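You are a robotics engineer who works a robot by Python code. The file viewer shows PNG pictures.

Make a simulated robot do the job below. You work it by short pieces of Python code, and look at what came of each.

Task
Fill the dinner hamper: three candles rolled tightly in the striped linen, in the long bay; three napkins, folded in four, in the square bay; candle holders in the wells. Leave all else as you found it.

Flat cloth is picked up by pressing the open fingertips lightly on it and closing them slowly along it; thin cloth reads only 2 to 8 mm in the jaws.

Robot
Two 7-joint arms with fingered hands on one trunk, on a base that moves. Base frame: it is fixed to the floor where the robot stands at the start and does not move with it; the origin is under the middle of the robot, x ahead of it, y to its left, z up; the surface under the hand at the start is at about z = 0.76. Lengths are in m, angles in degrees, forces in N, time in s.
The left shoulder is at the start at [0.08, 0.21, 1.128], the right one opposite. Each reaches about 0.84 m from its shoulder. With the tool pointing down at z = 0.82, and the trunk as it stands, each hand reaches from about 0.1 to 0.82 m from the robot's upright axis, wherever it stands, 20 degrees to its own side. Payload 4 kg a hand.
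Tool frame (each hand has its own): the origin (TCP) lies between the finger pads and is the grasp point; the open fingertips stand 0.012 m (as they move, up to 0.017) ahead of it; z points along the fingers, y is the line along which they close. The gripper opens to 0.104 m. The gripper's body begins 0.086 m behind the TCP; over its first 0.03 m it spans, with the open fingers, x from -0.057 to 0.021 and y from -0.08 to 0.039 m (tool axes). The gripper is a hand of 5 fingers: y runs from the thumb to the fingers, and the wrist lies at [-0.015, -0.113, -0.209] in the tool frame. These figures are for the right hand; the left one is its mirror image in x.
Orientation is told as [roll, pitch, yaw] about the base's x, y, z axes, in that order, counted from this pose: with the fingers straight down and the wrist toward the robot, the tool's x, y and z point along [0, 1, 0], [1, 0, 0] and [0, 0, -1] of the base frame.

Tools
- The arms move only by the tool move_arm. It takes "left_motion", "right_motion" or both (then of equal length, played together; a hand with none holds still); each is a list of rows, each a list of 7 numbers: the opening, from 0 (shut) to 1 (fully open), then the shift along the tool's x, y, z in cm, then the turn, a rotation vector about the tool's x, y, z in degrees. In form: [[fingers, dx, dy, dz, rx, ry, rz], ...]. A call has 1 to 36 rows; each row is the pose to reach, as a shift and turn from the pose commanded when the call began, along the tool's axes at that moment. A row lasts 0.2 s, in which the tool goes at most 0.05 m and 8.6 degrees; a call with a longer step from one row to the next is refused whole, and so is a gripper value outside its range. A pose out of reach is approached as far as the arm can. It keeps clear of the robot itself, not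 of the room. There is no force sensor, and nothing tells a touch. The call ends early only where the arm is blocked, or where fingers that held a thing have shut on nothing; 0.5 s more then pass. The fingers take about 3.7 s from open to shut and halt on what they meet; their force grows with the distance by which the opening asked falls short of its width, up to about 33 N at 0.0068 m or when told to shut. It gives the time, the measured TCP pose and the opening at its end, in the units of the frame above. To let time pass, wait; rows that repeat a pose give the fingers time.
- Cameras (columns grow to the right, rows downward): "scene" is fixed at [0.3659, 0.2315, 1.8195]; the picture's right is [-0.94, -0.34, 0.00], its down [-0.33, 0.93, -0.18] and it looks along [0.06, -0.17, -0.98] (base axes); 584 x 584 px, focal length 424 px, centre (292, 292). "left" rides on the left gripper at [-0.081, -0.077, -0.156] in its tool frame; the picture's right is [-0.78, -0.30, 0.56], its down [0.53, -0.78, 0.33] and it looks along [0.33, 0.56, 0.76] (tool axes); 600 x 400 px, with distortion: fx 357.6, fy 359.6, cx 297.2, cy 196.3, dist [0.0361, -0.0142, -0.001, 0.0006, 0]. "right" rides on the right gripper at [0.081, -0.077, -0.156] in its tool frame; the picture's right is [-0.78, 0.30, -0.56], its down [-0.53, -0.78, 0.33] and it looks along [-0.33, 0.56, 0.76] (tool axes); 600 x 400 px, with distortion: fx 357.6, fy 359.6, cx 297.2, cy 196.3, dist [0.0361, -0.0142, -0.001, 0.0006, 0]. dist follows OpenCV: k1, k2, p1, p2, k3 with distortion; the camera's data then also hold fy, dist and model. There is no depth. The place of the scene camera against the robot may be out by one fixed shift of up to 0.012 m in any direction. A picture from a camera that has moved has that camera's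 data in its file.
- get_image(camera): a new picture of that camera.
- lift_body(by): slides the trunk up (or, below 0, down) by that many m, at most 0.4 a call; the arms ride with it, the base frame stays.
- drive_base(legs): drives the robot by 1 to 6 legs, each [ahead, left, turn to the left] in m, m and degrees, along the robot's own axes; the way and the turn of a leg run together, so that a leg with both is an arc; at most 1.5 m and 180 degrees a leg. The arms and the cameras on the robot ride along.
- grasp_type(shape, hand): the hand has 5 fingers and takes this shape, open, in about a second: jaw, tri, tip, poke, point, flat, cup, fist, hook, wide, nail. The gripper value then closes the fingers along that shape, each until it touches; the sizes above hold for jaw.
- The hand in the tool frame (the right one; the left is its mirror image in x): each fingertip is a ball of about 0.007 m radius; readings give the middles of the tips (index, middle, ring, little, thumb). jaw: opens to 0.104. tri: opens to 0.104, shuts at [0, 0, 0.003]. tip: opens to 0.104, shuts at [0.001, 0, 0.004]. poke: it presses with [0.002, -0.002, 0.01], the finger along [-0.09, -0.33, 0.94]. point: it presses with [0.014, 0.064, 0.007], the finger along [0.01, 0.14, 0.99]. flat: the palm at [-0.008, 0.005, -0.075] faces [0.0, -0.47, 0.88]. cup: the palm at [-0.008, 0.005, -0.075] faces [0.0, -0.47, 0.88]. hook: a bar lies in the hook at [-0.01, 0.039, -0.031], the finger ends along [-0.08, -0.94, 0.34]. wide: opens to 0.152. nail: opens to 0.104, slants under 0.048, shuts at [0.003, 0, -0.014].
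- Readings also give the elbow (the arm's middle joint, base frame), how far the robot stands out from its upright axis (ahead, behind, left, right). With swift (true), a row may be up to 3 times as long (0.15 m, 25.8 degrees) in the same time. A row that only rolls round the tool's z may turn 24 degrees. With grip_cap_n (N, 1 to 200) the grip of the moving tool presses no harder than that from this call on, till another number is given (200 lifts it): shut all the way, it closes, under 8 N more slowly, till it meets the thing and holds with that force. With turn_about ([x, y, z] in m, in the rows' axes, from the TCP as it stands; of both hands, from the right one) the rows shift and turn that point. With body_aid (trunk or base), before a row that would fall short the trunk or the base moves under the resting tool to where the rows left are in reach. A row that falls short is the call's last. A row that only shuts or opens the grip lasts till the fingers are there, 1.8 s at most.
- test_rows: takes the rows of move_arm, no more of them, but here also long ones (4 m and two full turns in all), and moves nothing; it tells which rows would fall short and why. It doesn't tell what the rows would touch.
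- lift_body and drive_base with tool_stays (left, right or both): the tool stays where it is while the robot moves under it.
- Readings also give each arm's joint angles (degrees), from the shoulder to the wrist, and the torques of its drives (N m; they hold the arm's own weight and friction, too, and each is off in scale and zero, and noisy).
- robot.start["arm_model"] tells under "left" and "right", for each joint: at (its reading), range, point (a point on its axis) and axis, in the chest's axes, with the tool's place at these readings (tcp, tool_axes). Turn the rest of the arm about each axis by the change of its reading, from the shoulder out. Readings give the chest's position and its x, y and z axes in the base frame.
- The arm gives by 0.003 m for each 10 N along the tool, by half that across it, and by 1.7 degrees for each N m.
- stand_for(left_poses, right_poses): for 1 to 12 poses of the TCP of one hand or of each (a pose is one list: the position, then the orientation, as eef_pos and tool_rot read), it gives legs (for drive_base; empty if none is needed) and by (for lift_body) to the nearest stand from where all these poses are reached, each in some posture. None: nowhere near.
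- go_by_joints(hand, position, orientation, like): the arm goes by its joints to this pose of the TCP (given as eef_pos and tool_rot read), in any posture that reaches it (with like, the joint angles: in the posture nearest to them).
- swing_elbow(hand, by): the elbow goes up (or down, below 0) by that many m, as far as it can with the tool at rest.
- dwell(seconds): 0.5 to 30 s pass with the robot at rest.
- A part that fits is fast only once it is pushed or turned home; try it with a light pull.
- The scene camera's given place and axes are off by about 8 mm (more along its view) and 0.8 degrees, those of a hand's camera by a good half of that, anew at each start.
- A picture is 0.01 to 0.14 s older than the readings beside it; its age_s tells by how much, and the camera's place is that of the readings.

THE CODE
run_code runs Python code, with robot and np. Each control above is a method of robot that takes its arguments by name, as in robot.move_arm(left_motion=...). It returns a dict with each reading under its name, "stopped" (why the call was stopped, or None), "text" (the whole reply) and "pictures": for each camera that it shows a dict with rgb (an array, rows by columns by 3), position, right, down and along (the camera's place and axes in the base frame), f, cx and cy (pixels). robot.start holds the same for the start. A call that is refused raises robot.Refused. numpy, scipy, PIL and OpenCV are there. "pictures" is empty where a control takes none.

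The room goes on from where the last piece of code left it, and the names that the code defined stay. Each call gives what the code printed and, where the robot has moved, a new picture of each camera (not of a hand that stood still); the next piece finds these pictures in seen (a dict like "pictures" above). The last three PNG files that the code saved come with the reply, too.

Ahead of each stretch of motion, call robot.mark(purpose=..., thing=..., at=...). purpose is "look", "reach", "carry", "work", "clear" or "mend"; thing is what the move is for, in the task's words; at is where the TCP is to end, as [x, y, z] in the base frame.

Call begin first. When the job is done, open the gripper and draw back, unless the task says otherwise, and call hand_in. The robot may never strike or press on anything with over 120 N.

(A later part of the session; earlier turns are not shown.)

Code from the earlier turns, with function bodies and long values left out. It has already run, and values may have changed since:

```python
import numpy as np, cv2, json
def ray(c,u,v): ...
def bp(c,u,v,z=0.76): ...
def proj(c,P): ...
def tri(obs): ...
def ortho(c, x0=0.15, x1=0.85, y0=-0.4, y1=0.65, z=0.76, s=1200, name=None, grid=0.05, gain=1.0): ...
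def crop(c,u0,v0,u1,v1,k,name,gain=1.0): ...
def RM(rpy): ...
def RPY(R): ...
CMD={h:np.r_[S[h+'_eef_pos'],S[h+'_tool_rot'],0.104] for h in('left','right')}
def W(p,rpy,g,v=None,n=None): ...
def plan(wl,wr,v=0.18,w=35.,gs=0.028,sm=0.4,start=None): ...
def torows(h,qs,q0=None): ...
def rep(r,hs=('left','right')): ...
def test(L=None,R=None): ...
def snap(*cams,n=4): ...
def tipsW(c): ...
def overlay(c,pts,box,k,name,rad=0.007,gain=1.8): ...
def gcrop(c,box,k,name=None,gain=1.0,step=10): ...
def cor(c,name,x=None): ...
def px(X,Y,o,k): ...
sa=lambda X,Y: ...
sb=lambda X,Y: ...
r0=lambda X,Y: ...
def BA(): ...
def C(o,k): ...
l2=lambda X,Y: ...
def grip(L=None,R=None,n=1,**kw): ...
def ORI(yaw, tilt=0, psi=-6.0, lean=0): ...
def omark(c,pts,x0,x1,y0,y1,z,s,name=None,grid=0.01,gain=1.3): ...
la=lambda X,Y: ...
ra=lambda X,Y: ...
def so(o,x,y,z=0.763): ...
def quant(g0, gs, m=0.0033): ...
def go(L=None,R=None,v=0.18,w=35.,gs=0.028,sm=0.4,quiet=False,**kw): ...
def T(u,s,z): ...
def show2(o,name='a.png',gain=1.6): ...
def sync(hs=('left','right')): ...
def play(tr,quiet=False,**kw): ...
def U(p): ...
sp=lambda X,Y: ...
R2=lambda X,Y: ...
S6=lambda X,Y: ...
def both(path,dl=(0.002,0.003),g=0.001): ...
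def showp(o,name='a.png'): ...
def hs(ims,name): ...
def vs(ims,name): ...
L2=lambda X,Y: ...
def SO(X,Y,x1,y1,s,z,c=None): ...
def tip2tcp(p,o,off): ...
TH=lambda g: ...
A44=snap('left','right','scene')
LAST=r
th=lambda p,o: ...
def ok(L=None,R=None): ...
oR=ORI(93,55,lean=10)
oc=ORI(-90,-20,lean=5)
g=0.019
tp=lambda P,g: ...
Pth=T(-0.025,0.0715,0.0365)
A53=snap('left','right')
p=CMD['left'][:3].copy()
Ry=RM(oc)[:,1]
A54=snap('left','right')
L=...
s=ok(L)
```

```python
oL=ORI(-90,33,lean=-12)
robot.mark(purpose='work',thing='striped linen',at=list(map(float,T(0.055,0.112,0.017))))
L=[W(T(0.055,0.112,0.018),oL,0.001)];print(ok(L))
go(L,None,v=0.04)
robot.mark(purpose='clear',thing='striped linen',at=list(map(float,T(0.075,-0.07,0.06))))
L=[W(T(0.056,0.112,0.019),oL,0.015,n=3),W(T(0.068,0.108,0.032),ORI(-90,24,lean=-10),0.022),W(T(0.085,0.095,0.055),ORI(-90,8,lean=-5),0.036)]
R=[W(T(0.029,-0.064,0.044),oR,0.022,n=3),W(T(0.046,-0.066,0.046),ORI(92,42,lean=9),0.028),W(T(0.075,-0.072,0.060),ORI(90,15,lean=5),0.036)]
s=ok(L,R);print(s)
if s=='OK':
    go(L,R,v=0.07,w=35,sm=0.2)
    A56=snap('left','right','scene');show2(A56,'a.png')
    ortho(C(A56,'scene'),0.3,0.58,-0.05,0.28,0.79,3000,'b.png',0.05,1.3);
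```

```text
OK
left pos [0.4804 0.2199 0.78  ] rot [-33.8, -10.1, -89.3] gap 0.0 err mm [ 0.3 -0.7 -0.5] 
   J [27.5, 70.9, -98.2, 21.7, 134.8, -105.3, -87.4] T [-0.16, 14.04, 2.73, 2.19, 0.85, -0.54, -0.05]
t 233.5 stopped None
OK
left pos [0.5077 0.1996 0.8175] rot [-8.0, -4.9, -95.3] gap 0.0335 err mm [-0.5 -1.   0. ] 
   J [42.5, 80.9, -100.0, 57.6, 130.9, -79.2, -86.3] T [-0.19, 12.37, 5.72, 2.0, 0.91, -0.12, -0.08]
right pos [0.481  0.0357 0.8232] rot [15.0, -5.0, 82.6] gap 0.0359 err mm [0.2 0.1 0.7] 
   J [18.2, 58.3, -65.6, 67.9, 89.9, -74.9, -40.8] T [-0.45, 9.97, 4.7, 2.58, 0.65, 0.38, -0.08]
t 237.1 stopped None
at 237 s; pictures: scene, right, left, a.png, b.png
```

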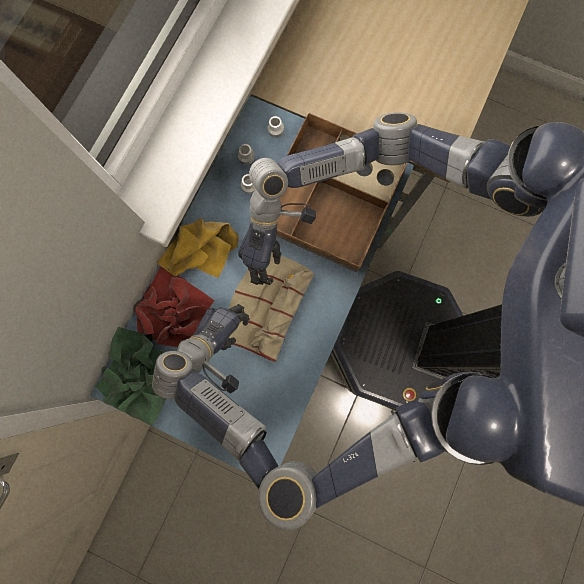

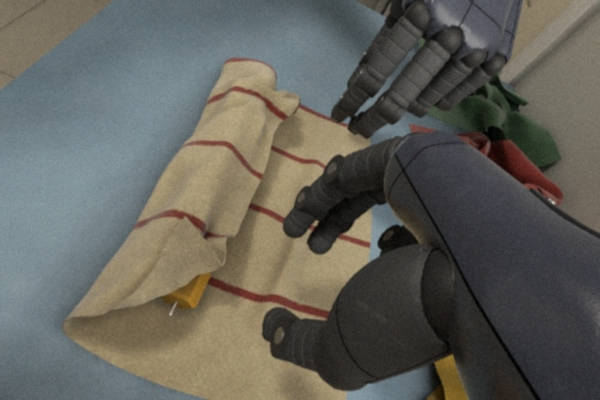

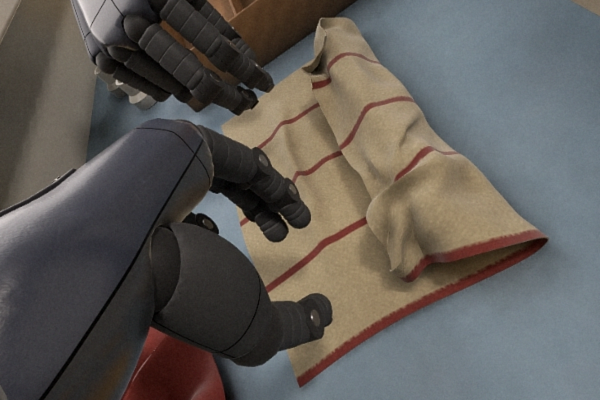

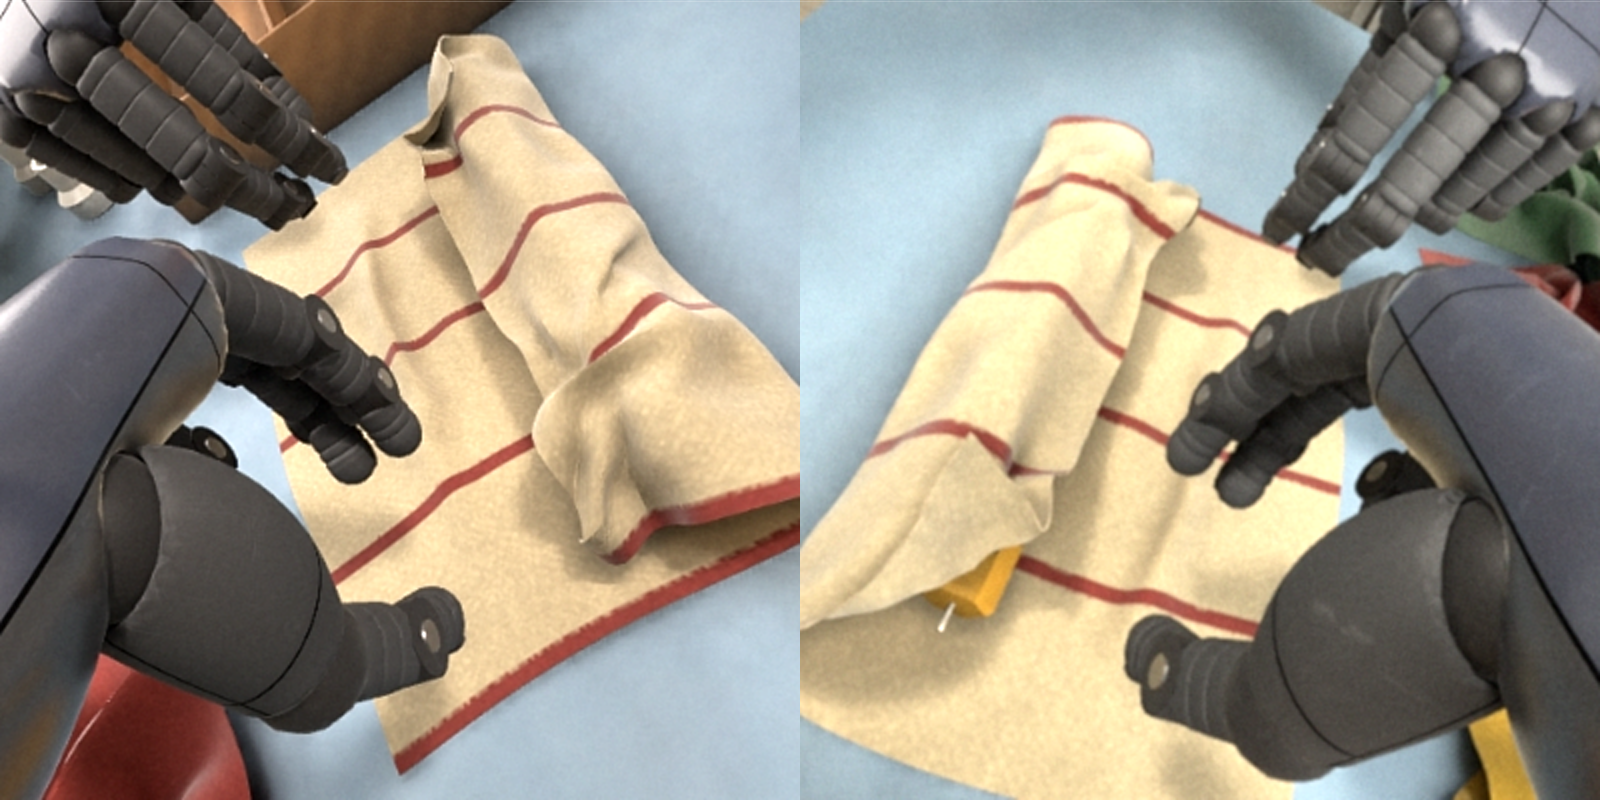

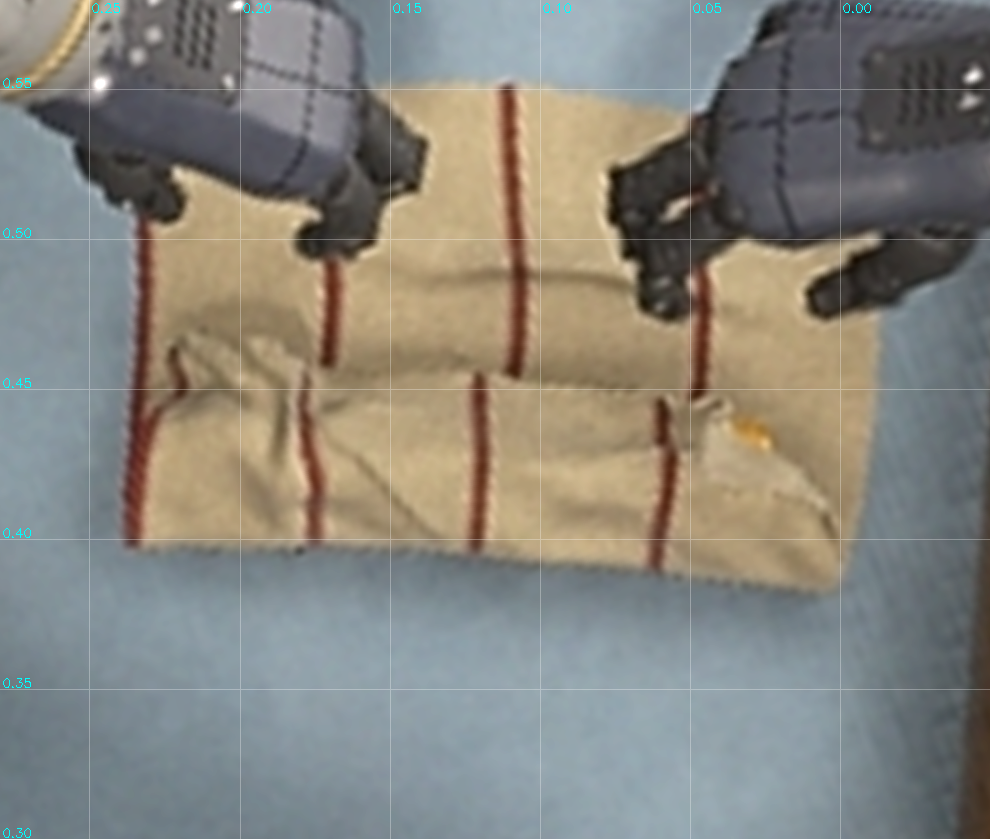

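```python
cl=C(A56,'left');cr=C(A56,'right')
for nm,c,uv in [('FL',cl,(300,386.5)),('FR',cl,(222.5,126.5)),('st3',cr,(370,246)),('st3l',cl,(240.5,223))]:
    print(nm,U(bp(c,*uv,0.7635)))
hs([ortho(cl,0.38,0.58,-0.04,0.26,0.7635,2600,None,0.01,1.4),ortho(cr,0.38,0.58,-0.04,0.26,0.7635,2600,None,0.01,1.5)],'a.png')
cs=C(A44,'scene')
for X,Y in [(273,150),(413,147),(555,141),(698,164),(835,178)]:
    p=np.array([0.62-Y/2200,0.36-X/2200,0.7635]);print(p,U(p))
```

```text
FL [0.1249 0.1383 0.001 ]
FR [ 0.1406 -0.1155  0.001 ]
st3 [0.1429 0.0065 0.001 ]
st3l [0.1423 0.0086 0.001 ]
[0.5518 0.2359 0.7635] [0.1247 0.1347 0.001 ]
[0.5532 0.1723 0.7635] [0.1327 0.0715 0.001 ]
[0.5559 0.1077 0.7635] [0.1422 0.0076 0.001 ]
[0.5455 0.0427 0.7635] [ 0.1386 -0.0581  0.001 ]
[ 0.5391 -0.0195  0.7635] [ 0.1388 -0.1207  0.001 ]
at 237 s; pictures: a.png
```

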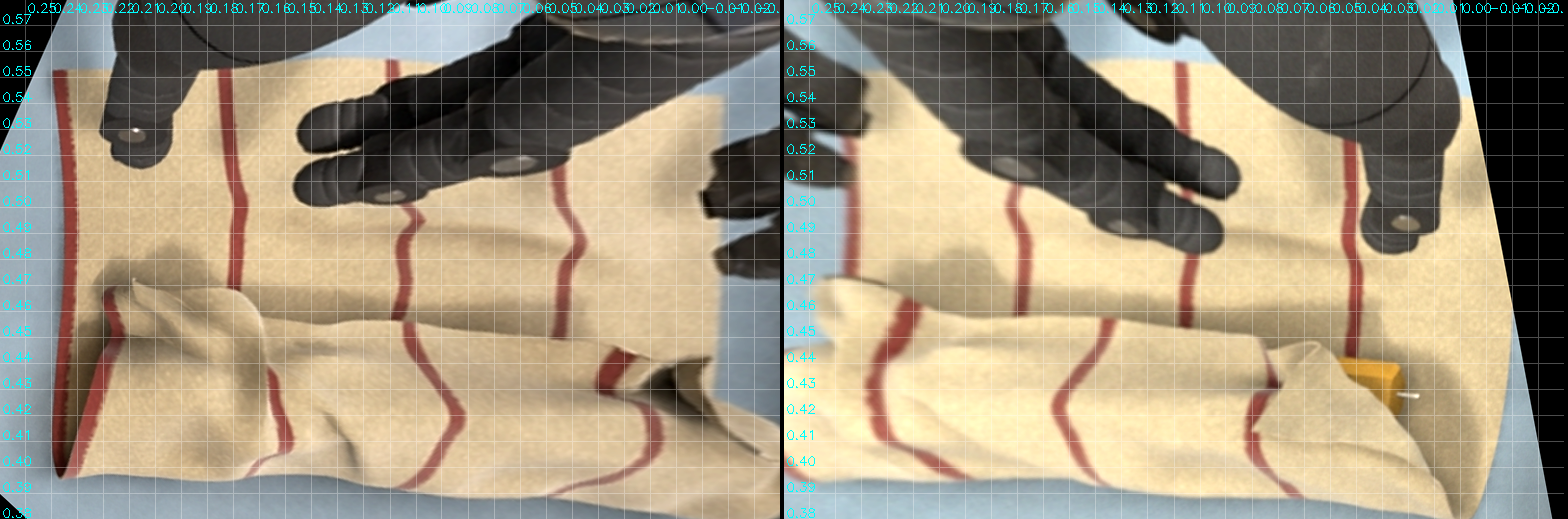

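```python
g=0.035
oL=ORI(-84,0,lean=-2);oR=ORI(90,0,lean=2)
pL=T(0.114,0.1025,0.0079);pR=T(0.1245,-0.0805,0.0079)
up=np.array([0,0,1.])
L=[W(pL+up*0.016,oL,g),W(pL,oL,g,v=0.035)];R=[W(pR+up*0.016,oR,g),W(pR,oR,g,v=0.035)]
s=ok(L,R);print(s)
if s=='OK':
    robot.mark(purpose='reach',thing='striped linen',at=list(map(float,pR)))
    go(L,R,v=0.09)
    dL=RM(oL)[:,1];dR=RM(oR)[:,1]
    go([W(pL+dL*0.014-up*0.0012,oL,0.001,n=8)],[W(pR+dR*0.014-up*0.0012,oR,0.001,n=8)],sm=0.0001,grip_cap_n=10)
    A57=snap('left','right');showp(A57,'a.png');print(LAST['left_fingertips'],LAST['right_fingertips'])
```

```text
OK
left pos [0.5381 0.2041 0.7733] rot [0.1, -1.8, -89.9] gap 0.0343 err mm [ 0.3 -0.9  2.9] 
   J [43.3, 76.5, -100.5, 57.7, 124.5, -67.2, -87.5] T [-1.2, 10.07, 2.77, 2.67, 0.08, 0.31, -0.12]
right pos [0.5291 0.0213 0.7729] rot [-0.2, -2.1, 83.9] gap 0.0359 err mm [-0.  -0.6  2.5] 
   J [18.3, 56.9, -69.7, 65.0, 80.6, -64.4, -50.2] T [-1.03, 8.91, 3.45, 1.66, 0.22, 0.23, -0.02]
t 239.2 stopped None
left pos [0.5372 0.1906 0.7708] rot [-0.1, -2.1, -90.0] gap 0.0078 err mm [-0.6 -0.4  1.1] 
   J [42.3, 76.8, -101.7, 58.8, 125.4, -65.4, -86.4] T [-0.75, 10.48, 4.51, 2.58, 0.48, 0.06, -0.03]
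right pos [0.5306 0.0357 0.7706] rot [-0.1, -2.2, 83.9] gap 0.007 err mm [ 0.  -0.1  0.9] 
   J [15.8, 57.1, -69.2, 63.4, 80.4, -63.5, -49.6] T [-0.86, 9.62, 4.39, 3.19, 0.15, 0.33, -0.02]
t 241.5 stopped None
[[-0.0081, 0.0064, 0.0021], [0.0083, 0.006, 0.0025], [0.025, -0.0043, -0.0666], [0.0363, -0.006, -0.0699], [-0.0008, -0.0027, 0.0004]] [[0.0084, 0.0065, 0.003], [-0.0091, 0.0066, 0.0024], [-0.0245, -0.0041, -0.066], [-0.0366, -0.0054, -0.0701], [0.0011, -0.0011, -0.0003]]
at 241 s; pictures: scene, right, left, a.png
```

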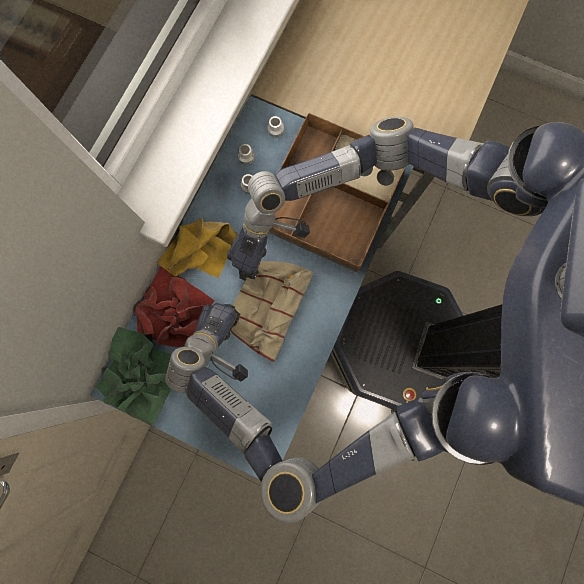

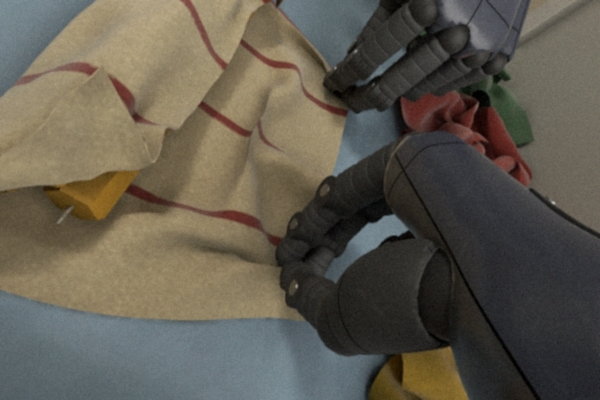

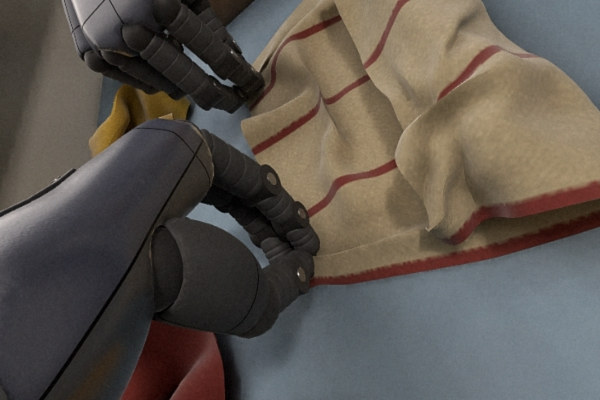

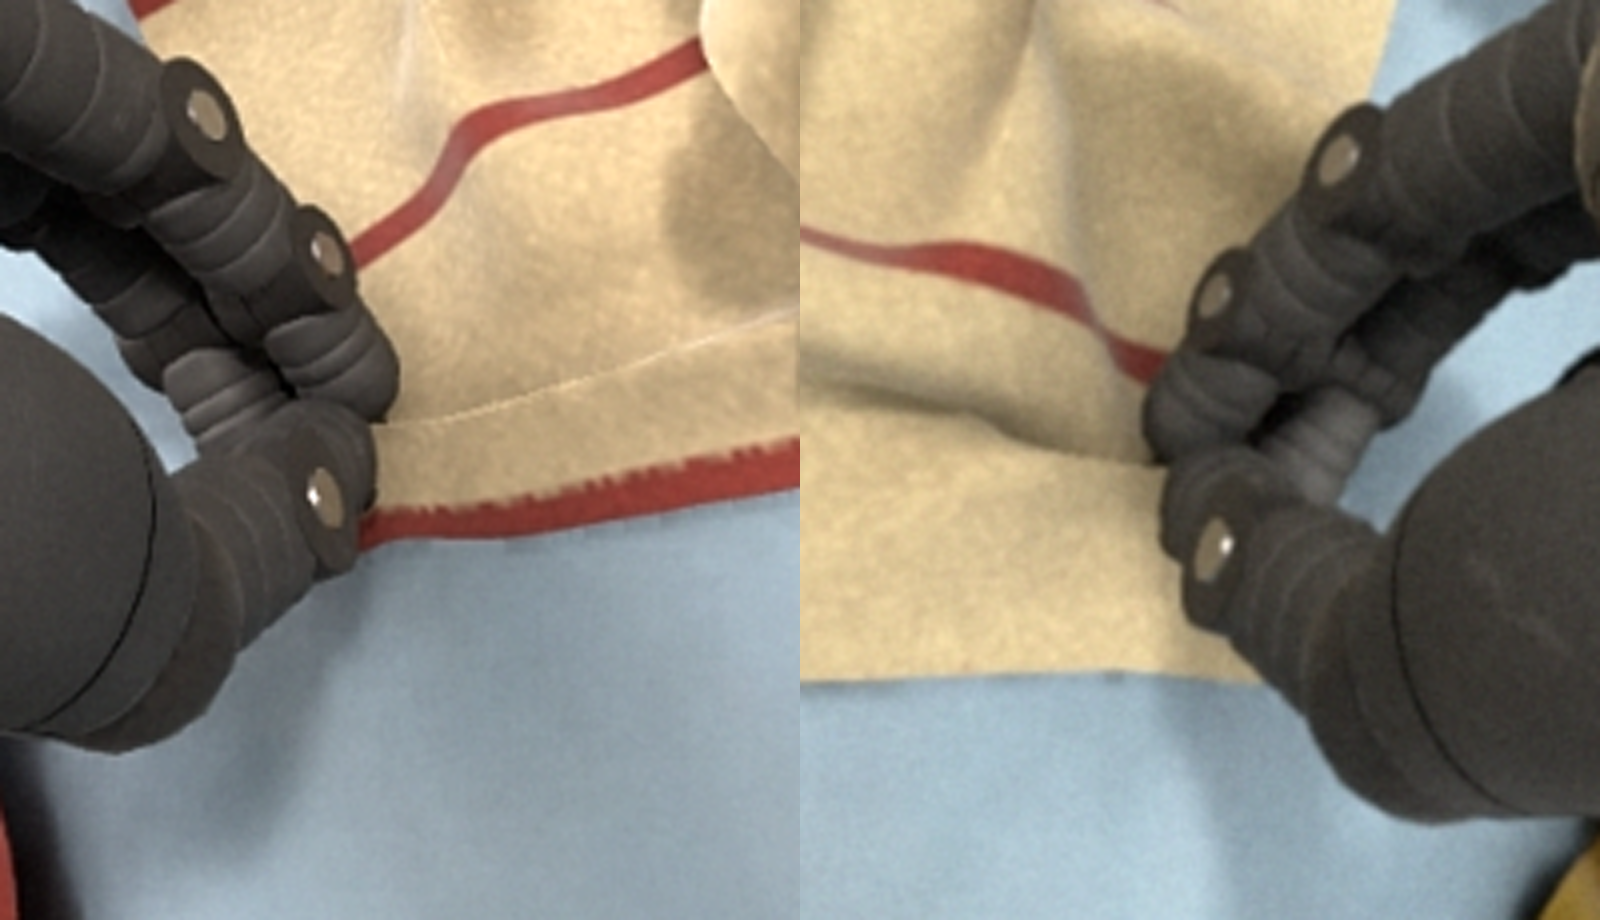

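```python
robot.mark(purpose='work',thing='striped linen',at=list(map(float,CMD['right'][:3]+[-0.003,0,0.015])))
go([W(CMD['left'][:3]+[-0.003,0,0.015],oL,0.001)],[W(CMD['right'][:3]+[-0.003,0,0.015],oR,0.001)],v=0.04)
A58=snap('left','right');show2(A58,'a.png');print(LAST['left_fingertips'],LAST['right_fingertips'])
```

```text
STOPPED time_s: 243.0
left_eef_pos: [0.535, 0.1906, 0.7849]
left_tool_rot: [-0.1, -2.0, -90.0]
left_finger_gap: 0.0
left_shape: tri
left_fingertips: [[-0.0087, 0.0044, 0.0039], [0.0079, 0.0037, 0.0034], [0.0251, -0.0073, -0.0554], [0.0351, -0.0094, -0.0611], [-0.0006, -0.0061, 0.0032]]
left_joint angles: [43.4, 78.2, -100.9, 61.1, 125.1, -65.9, -84.6]
left_joint torques: [-0.65, 11.31, 5.46, 2.73, 0.82, 0.11, -0.08]
left_elbow: [0.28, 0.427, 1.069]
right_eef_pos: [0.5273, 0.0353, 0.7848]
right_tool_rot: [-0.1, -2.1, 83.9]
right_finger_gap: 0.006
right_shape: tri
right_fingertips: [[0.0084, 0.0065, 0.003], [-0.0089, 0.0058, 0.0022], [-0.0245, -0.0041, -0.066], [-0.0366, -0.0054, -0.0701], [0.0011, -0.0011, -0.0003]]
right_joint angles: [16.5, 57.9, -68.9, 65.9, 80.0, -64.9, -47.4]
right_joint torques: [-0.59, 10.03, 4.73, 3.03, 0.44, 0.53, -0.07]
right_elbow: [0.3149, -0.299, 0.961]
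left joints allow a turn about the tool's z of: [90.0, -50.0]
right joints allow a turn about the tool's z of: [190.0, -60.0]
trunk travel left (down, up): [-0.501, 0.339]
robot x, y, heading: [0.0015, 0.0015, -0.1]
stands out: [0.6, 0.27, 0.49, 0.38]
chest position: [0.0036, 0.0008, 1.1262]
chest axes: [[1.0, 0.0, -0.0032], [0.0, 1.0, -0.0007], [0.0032, 0.0007, 1.0]]
stopped in row 4 (left hand): the held thing left the tool; the commanded pose is now the measured one
left pos [0.535  0.1906 0.7849] rot [-0.1, -2.0, -90.0] gap 0.0 err mm [ 0.2 -0.4  0.2] 
   J [43.4, 78.2, -100.9, 61.1, 125.1, -65.9, -84.6] T [-0.65, 11.31, 5.46, 2.73, 0.82, 0.11, -0.08]
right pos [0.5273 0.0353 0.7848] rot [-0.1, -2.1, 83.9] gap 0.006 err mm [-0.3 -0.5  0.1] 
   J [16.5, 57.9, -68.9, 65.9, 80.0, -64.9, -47.4] T [-0.59, 10.03, 4.73, 3.03, 0.44, 0.53, -0.07]
t 243.0 stopped stopped in row 4 (left hand): the held thing left the tool; the commanded pose is now the measured one
[[-0.0087, 0.0044, 0.0039], [0.0079, 0.0037, 0.0034], [0.0251, -0.0073, -0.0554], [0.0351, -0.0094, -0.0611], [-0.0006, -0.0061, 0.0032]] [[0.0084, 0.0065, 0.003], [-0.0089, 0.0058, 0.0022], [-0.0245, -0.0041, -0.066], [-0.0366, -0.0054, -0.0701], [0.0011, -0.0011, -0.0003]]
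at 243 s; pictures: scene, right, left, a.png
```

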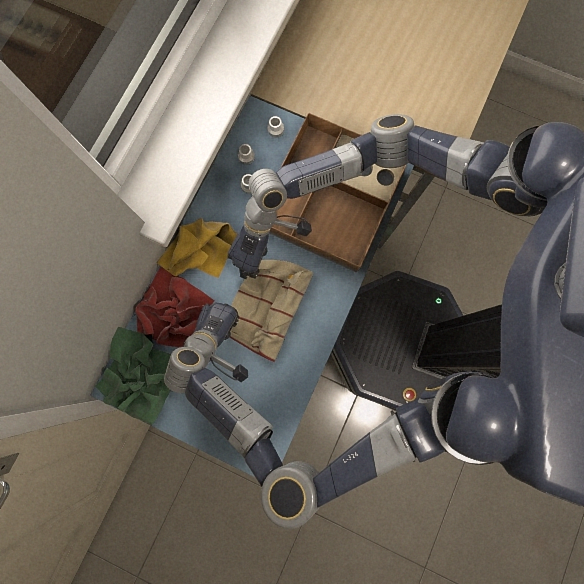

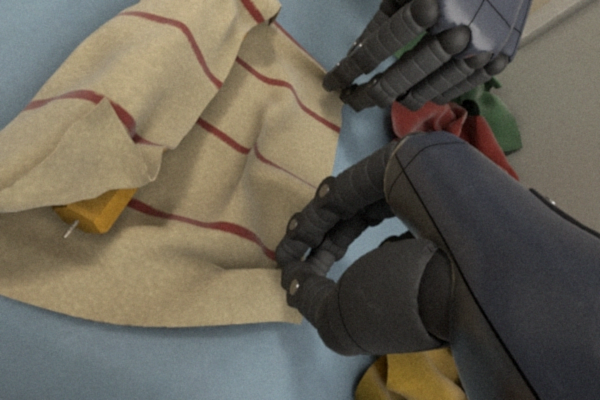

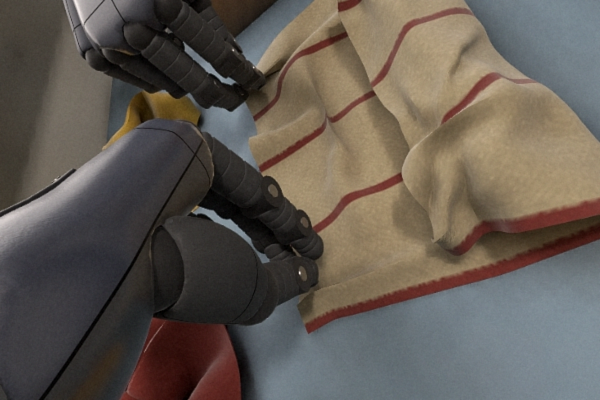

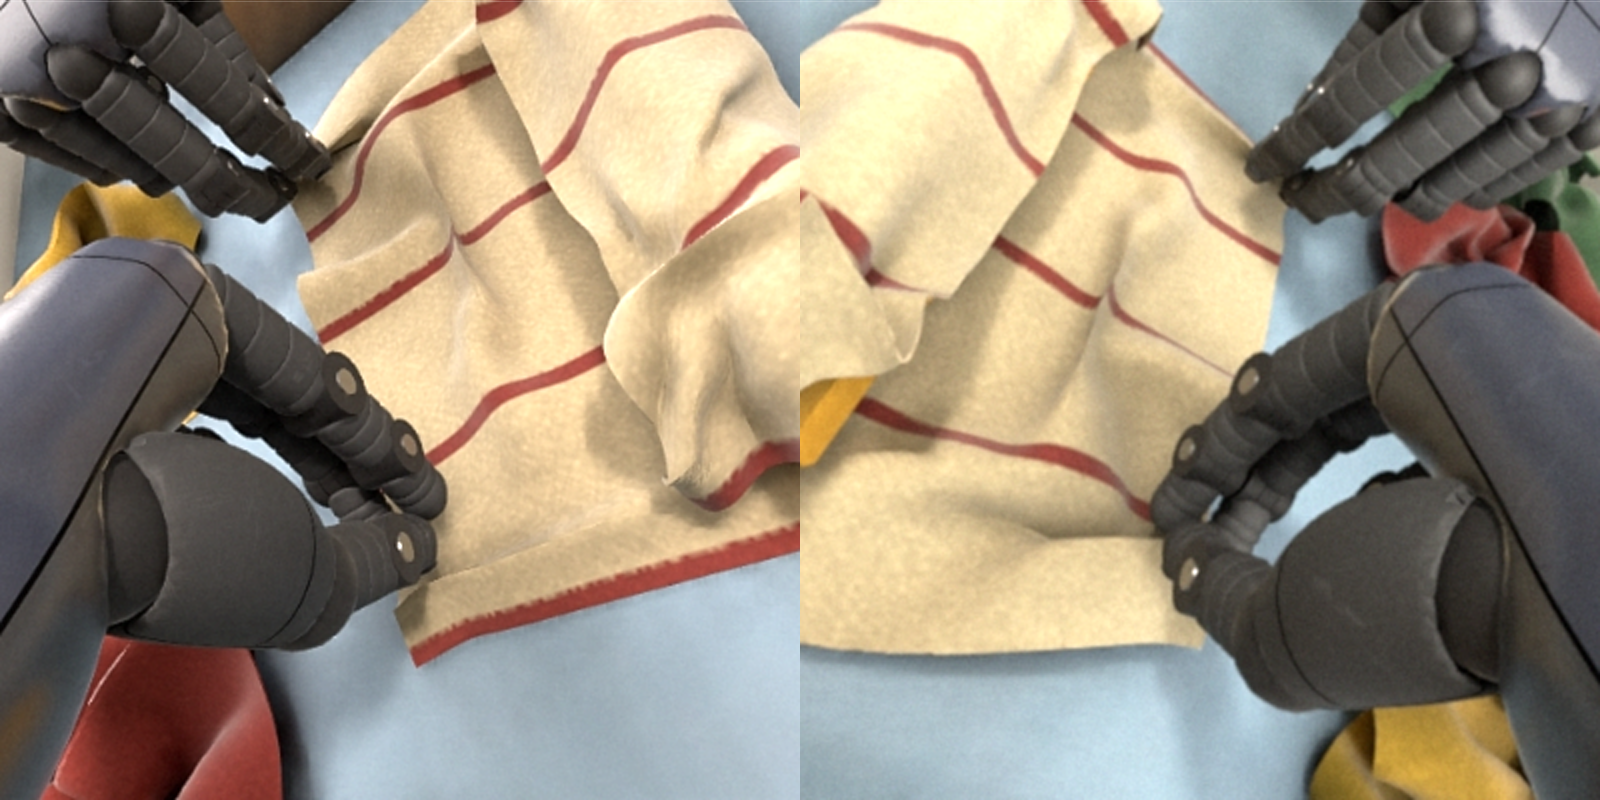

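```python
cl=C(A58,'left');cr=C(A58,'right')
print('corner',U(bp(cl,307.5,333,0.7635)),'st2',U(bp(cr,339,131,0.7635)),'ridge',U(bp(cl,298,297,0.768)))
print(CMD)
oL=ORI(-86,0,lean=0)
robot.mark(purpose='mend',thing='striped linen',at=list(map(float,T(0.112,0.088,0.018))))
go([W(T(0.112,0.088,0.018),oL,0.040)],None,v=0.05)
tt=np.mean([np.array(robot.get_image(camera='left')['left_fingertips']) if 'left_fingertips' in robot.get_image(camera='left') else np.array(LAST['left_fingertips']) for i in range(2)],0);print(tt)
A59=snap('left','right');show2(A59,'a.png')
hs([ortho(C(A59,'left'),0.45,0.58,0.08,0.26,0.7635,4000,None,0.01,1.4),ortho(C(A59,'right'),0.45,0.58,0.08,0.26,0.7635,4000,None,0.01,1.5)],'b.png')
print(tipsW(A59['left']))
```

```text
corner [0.1277 0.1192 0.001 ] st2 [0.1311 0.0668 0.001 ] ridge [0.1261 0.1008 0.0055]
{'left': array([  0.535 ,   0.1906,   0.7849,  -0.1   ,  -2.    , -90.    ,   0.001 ]), 'right': array([ 0.5273,  0.0353,  0.7848, -0.1   , -2.1   , 83.9   ,  0.001 ])}
left pos [0.5339 0.1911 0.7809] rot [0.0, 0.0, -91.9] gap 0.04 err mm [-0.4  0.3  0.4] 
   J [42.3, 78.6, -101.5, 60.9, 123.8, -66.5, -85.0] T [-0.51, 11.98, 5.63, 2.25, 0.76, 0.06, -0.04]
t 245.0 stopped None
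[[-0.009   0.0271  0.0048]
 [ 0.0087  0.0268  0.0045]
 [ 0.0251 -0.0073 -0.0554]
 [ 0.0367 -0.0083 -0.0616]
 [ 0.0005 -0.028   0.003 ]]
[[0.524  0.1643 0.7761]
 [0.5417 0.164  0.7764]
 [0.5592 0.1976 0.8363]
 [0.5709 0.1982 0.8425]
 [0.5353 0.2191 0.7779]]
at 245 s; pictures: scene, left, a.png, b.png
```

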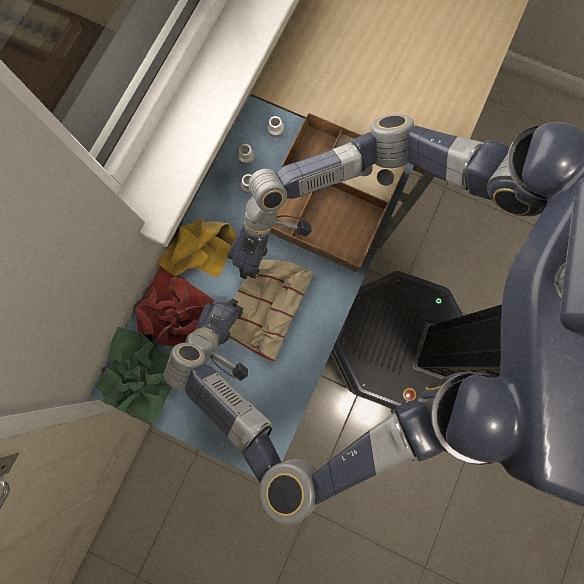

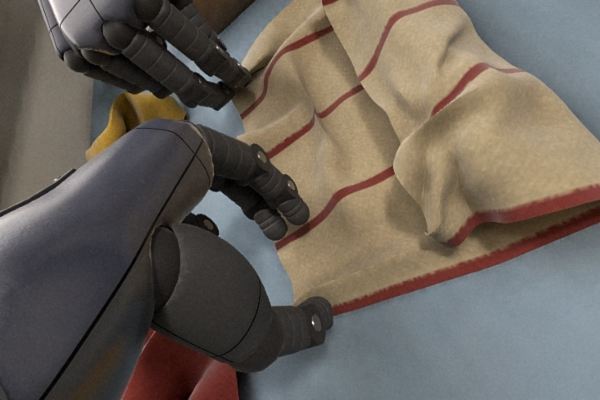

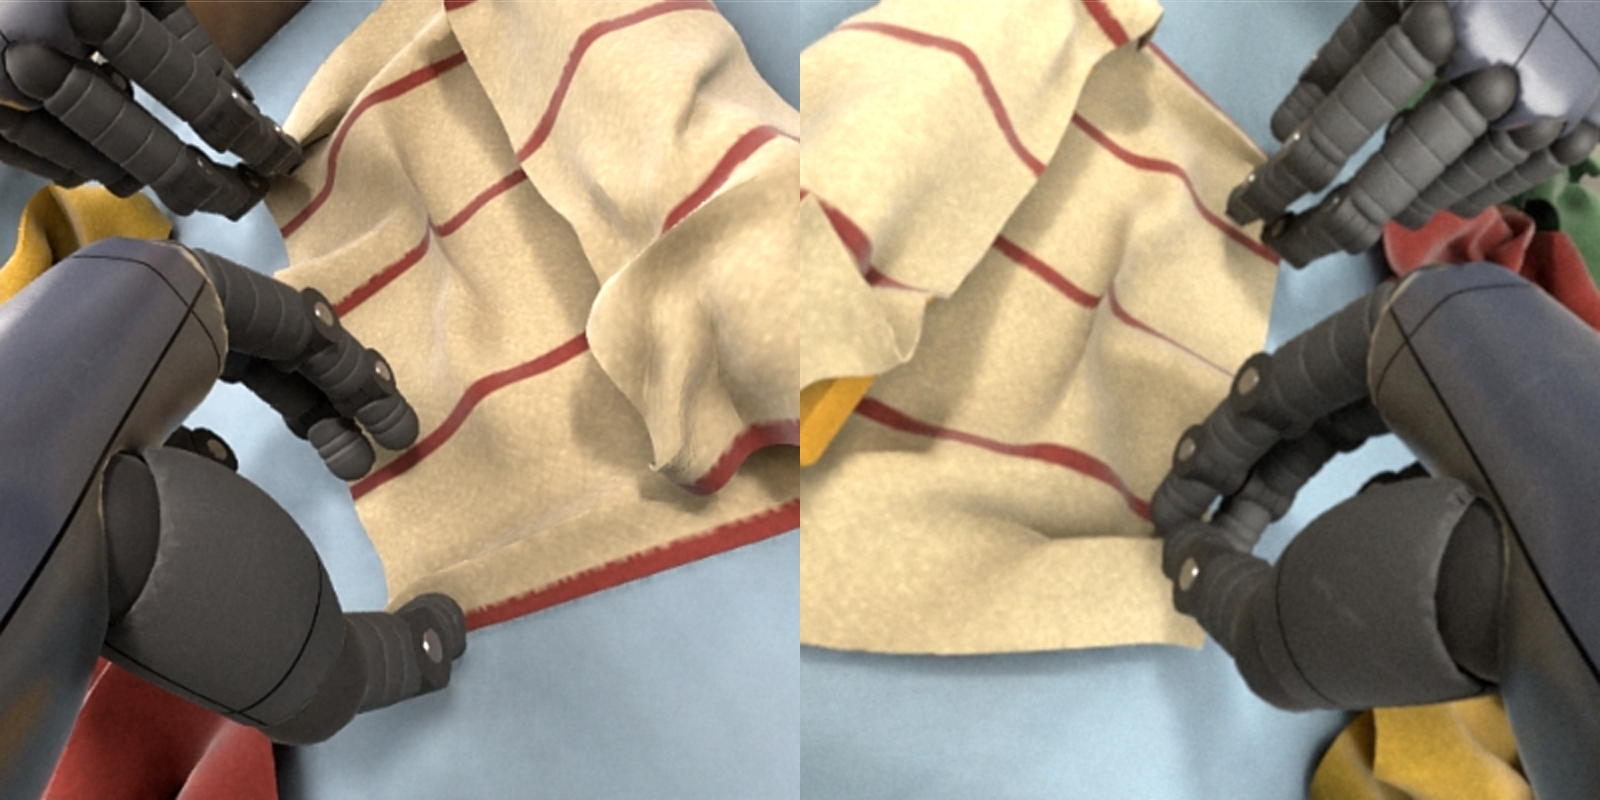

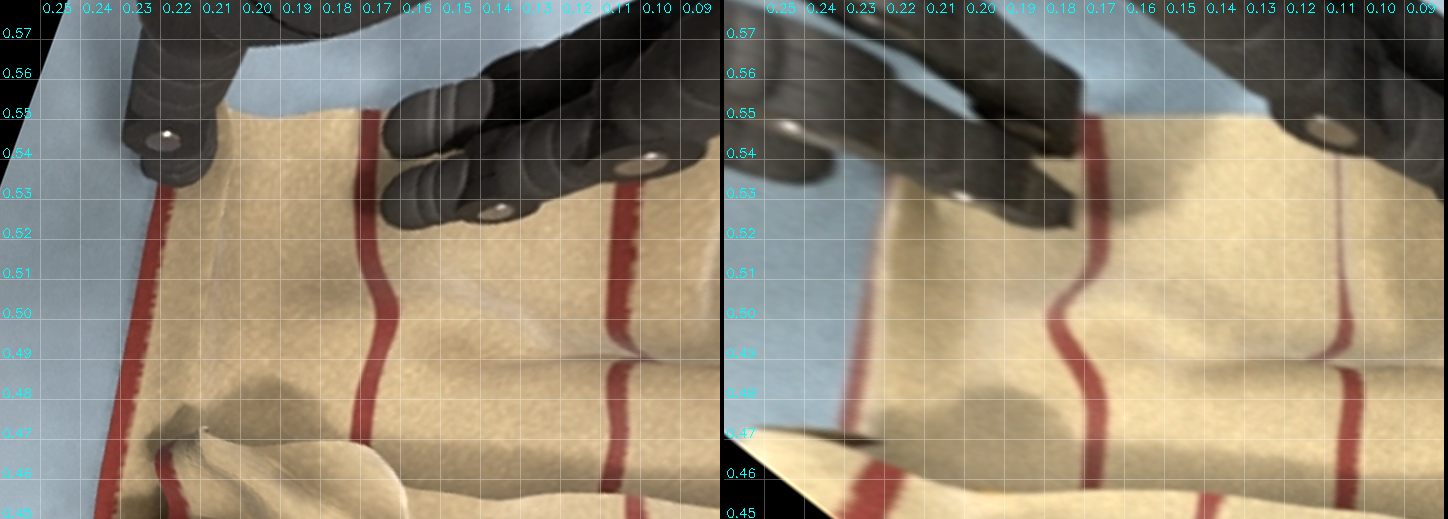

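```python
oL=ORI(-85,0,lean=-2);g=0.028
pL=np.array([0.5365,0.1935,0.7704]);dL=RM(oL)[:,1]
robot.mark(purpose='reach',thing='striped linen',at=list(map(float,pL)))
pr=CMD['right'][:3].copy()
go([W(pL+up*0.008,oL,g),W(pL,oL,g,v=0.03)],None,v=0.05)
go([W(pL-dL*0.010-up*0.0012,oL,0.001,n=7)],[W(pr+[0,0.006,0],oR,0.001,n=7)],sm=0.0001,grip_cap_n=10)
A60=snap('left','right');showp(A60,'a.png');print(LAST['left_fingertips'],LAST['right_fingertips'])
```

```text
left pos [0.5364 0.1935 0.7728] rot [0.1, -1.9, -90.9] gap 0.0294 err mm [-0.1  0.   2.4] 
   J [42.6, 76.5, -100.6, 58.8, 124.2, -66.6, -86.9] T [-1.08, 9.83, 3.49, 2.13, 0.26, 0.19, -0.07]
t 246.7 stopped None
left pos [0.5371 0.203  0.7713] rot [0.1, -2.1, -90.8] gap 0.0065 err mm [ 0.4 -0.5  2.4] 
   J [43.3, 76.0, -100.1, 57.5, 124.2, -67.8, -88.4] T [0.17, 10.85, 3.2, 2.17, -0.12, 0.0, -0.13]
right pos [0.5268 0.0413 0.7855] rot [-0.1, -2.1, 83.9] gap 0.006 err mm [-0.5  0.   0.7] 
   J [15.5, 58.1, -68.8, 65.4, 79.8, -64.6, -46.9] T [-0.49, 9.93, 4.76, 3.08, 0.43, 0.52, -0.1]
t 248.8 stopped None
[[-0.0085, 0.0069, 0.003], [0.009, 0.0047, 0.0011], [0.0254, -0.0055, -0.0656], [0.0369, -0.0054, -0.071], [-0.0013, -0.0023, -0.0003]] [[0.0084, 0.0065, 0.003], [-0.0089, 0.0058, 0.0022], [-0.0245, -0.0041, -0.066], [-0.0366, -0.0054, -0.0701], [0.0011, -0.0011, -0.0003]]
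at 249 s; pictures: scene, right, left, a.png
```

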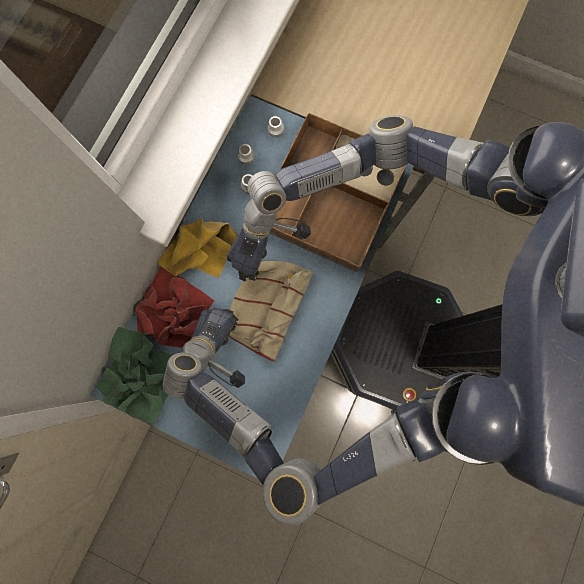

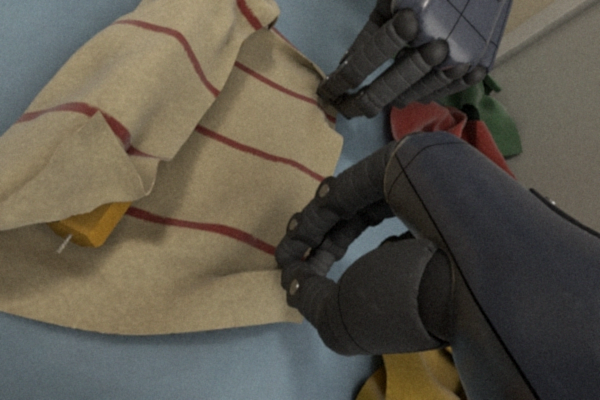

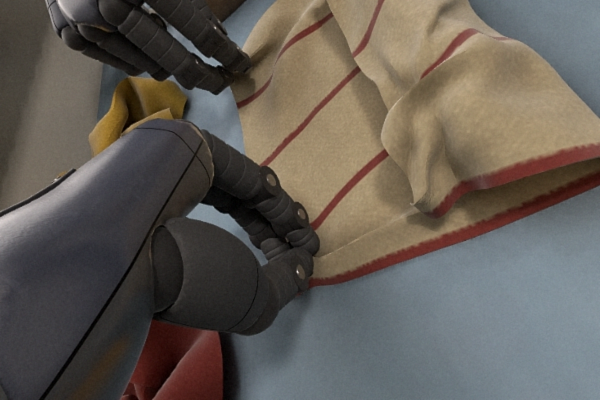

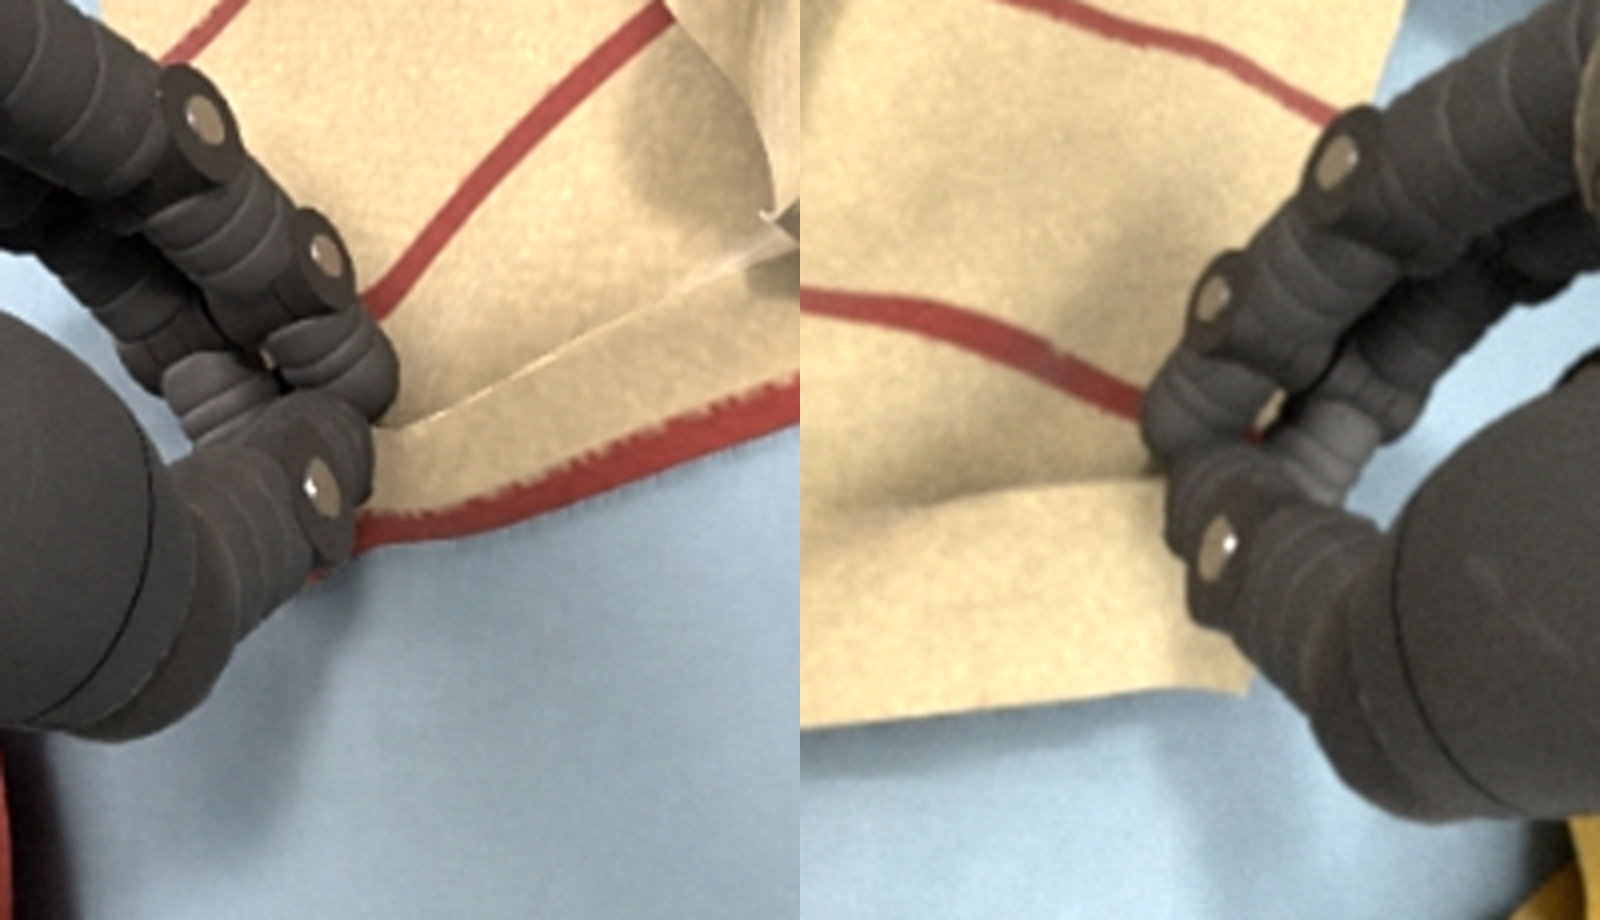

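```python
robot.mark(purpose='work',thing='striped linen',at=list(map(float,CMD['left'][:3]+[-0.003,-0.004,0.016])))
go([W(CMD['left'][:3]+[-0.003,-0.004,0.016],oL,0.001)],None,v=0.04)
A61=snap('left','right');show2(A61,'a.png');print(LAST['left_fingertips'],LAST['right_fingertips'])
```

```text
STOPPED time_s: 250.4
left_eef_pos: [0.5339, 0.1997, 0.7848]
left_tool_rot: [0.1, -2.0, -90.9]
left_finger_gap: 0.0
left_shape: tri
left_fingertips: [[-0.009, 0.0061, 0.0041], [0.0092, 0.0031, 0.0044], [0.0253, -0.0076, -0.0569], [0.0354, -0.0076, -0.0631], [-0.0013, -0.0032, 0.0027]]
left_joint angles: [44.0, 78.2, -100.8, 60.4, 125.2, -67.3, -86.4]
left_joint torques: [-0.67, 11.32, 5.21, 2.41, 0.78, 0.07, -0.08]
left_elbow: [0.278, 0.4291, 1.068]
right_eef_pos: [0.5271, 0.0414, 0.7853]
right_tool_rot: [0.0, -2.1, 83.9]
right_finger_gap: 0.006
right_shape: tri
right_fingertips: [[0.0084, 0.0065, 0.003], [-0.0089, 0.0058, 0.0022], [-0.0245, -0.0041, -0.066], [-0.0366, -0.0054, -0.0701], [0.0011, -0.0011, -0.0003]]
right_joint angles: [15.5, 58.1, -68.8, 65.5, 79.8, -64.6, -46.9]
right_joint torques: [-0.62, 10.28, 4.71, 2.88, 0.41, 0.52, -0.05]
right_elbow: [0.317, -0.295, 0.962]
left joints allow a turn about the tool's z of: [90.0, -50.0]
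trunk travel left (down, up): [-0.501, 0.339]
robot x, y, heading: [0.0015, 0.0015, -0.1]
stands out: [0.6, 0.27, 0.49, 0.37]
chest position: [0.0036, 0.0008, 1.1263]
chest axes: [[1.0, 0.0, -0.0032], [0.0, 1.0, -0.0007], [0.0032, 0.0007, 1.0]]
stopped in row 5 (left hand): the held thing left the tool; the commanded pose is now the measured one
left pos [0.5339 0.1997 0.7848] rot [0.1, -2.0, -90.9] gap 0.0 err mm [ 0.2  0.2 -0.1] 
   J [44.0, 78.2, -100.8, 60.4, 125.2, -67.3, -86.4] T [-0.67, 11.32, 5.21, 2.41, 0.78, 0.07, -0.08]
t 250.4 stopped stopped in row 5 (left hand): the held thing left the tool; the commanded pose is now the measured one
[[-0.009, 0.0061, 0.0041], [0.0092, 0.0031, 0.0044], [0.0253, -0.0076, -0.0569], [0.0354, -0.0076, -0.0631], [-0.0013, -0.0032, 0.0027]] [[0.0084, 0.0065, 0.003], [-0.0089, 0.0058, 0.0022], [-0.0245, -0.0041, -0.066], [-0.0366, -0.0054, -0.0701], [0.0011, -0.0011, -0.0003]]
at 250 s; pictures: scene, left, a.png
```

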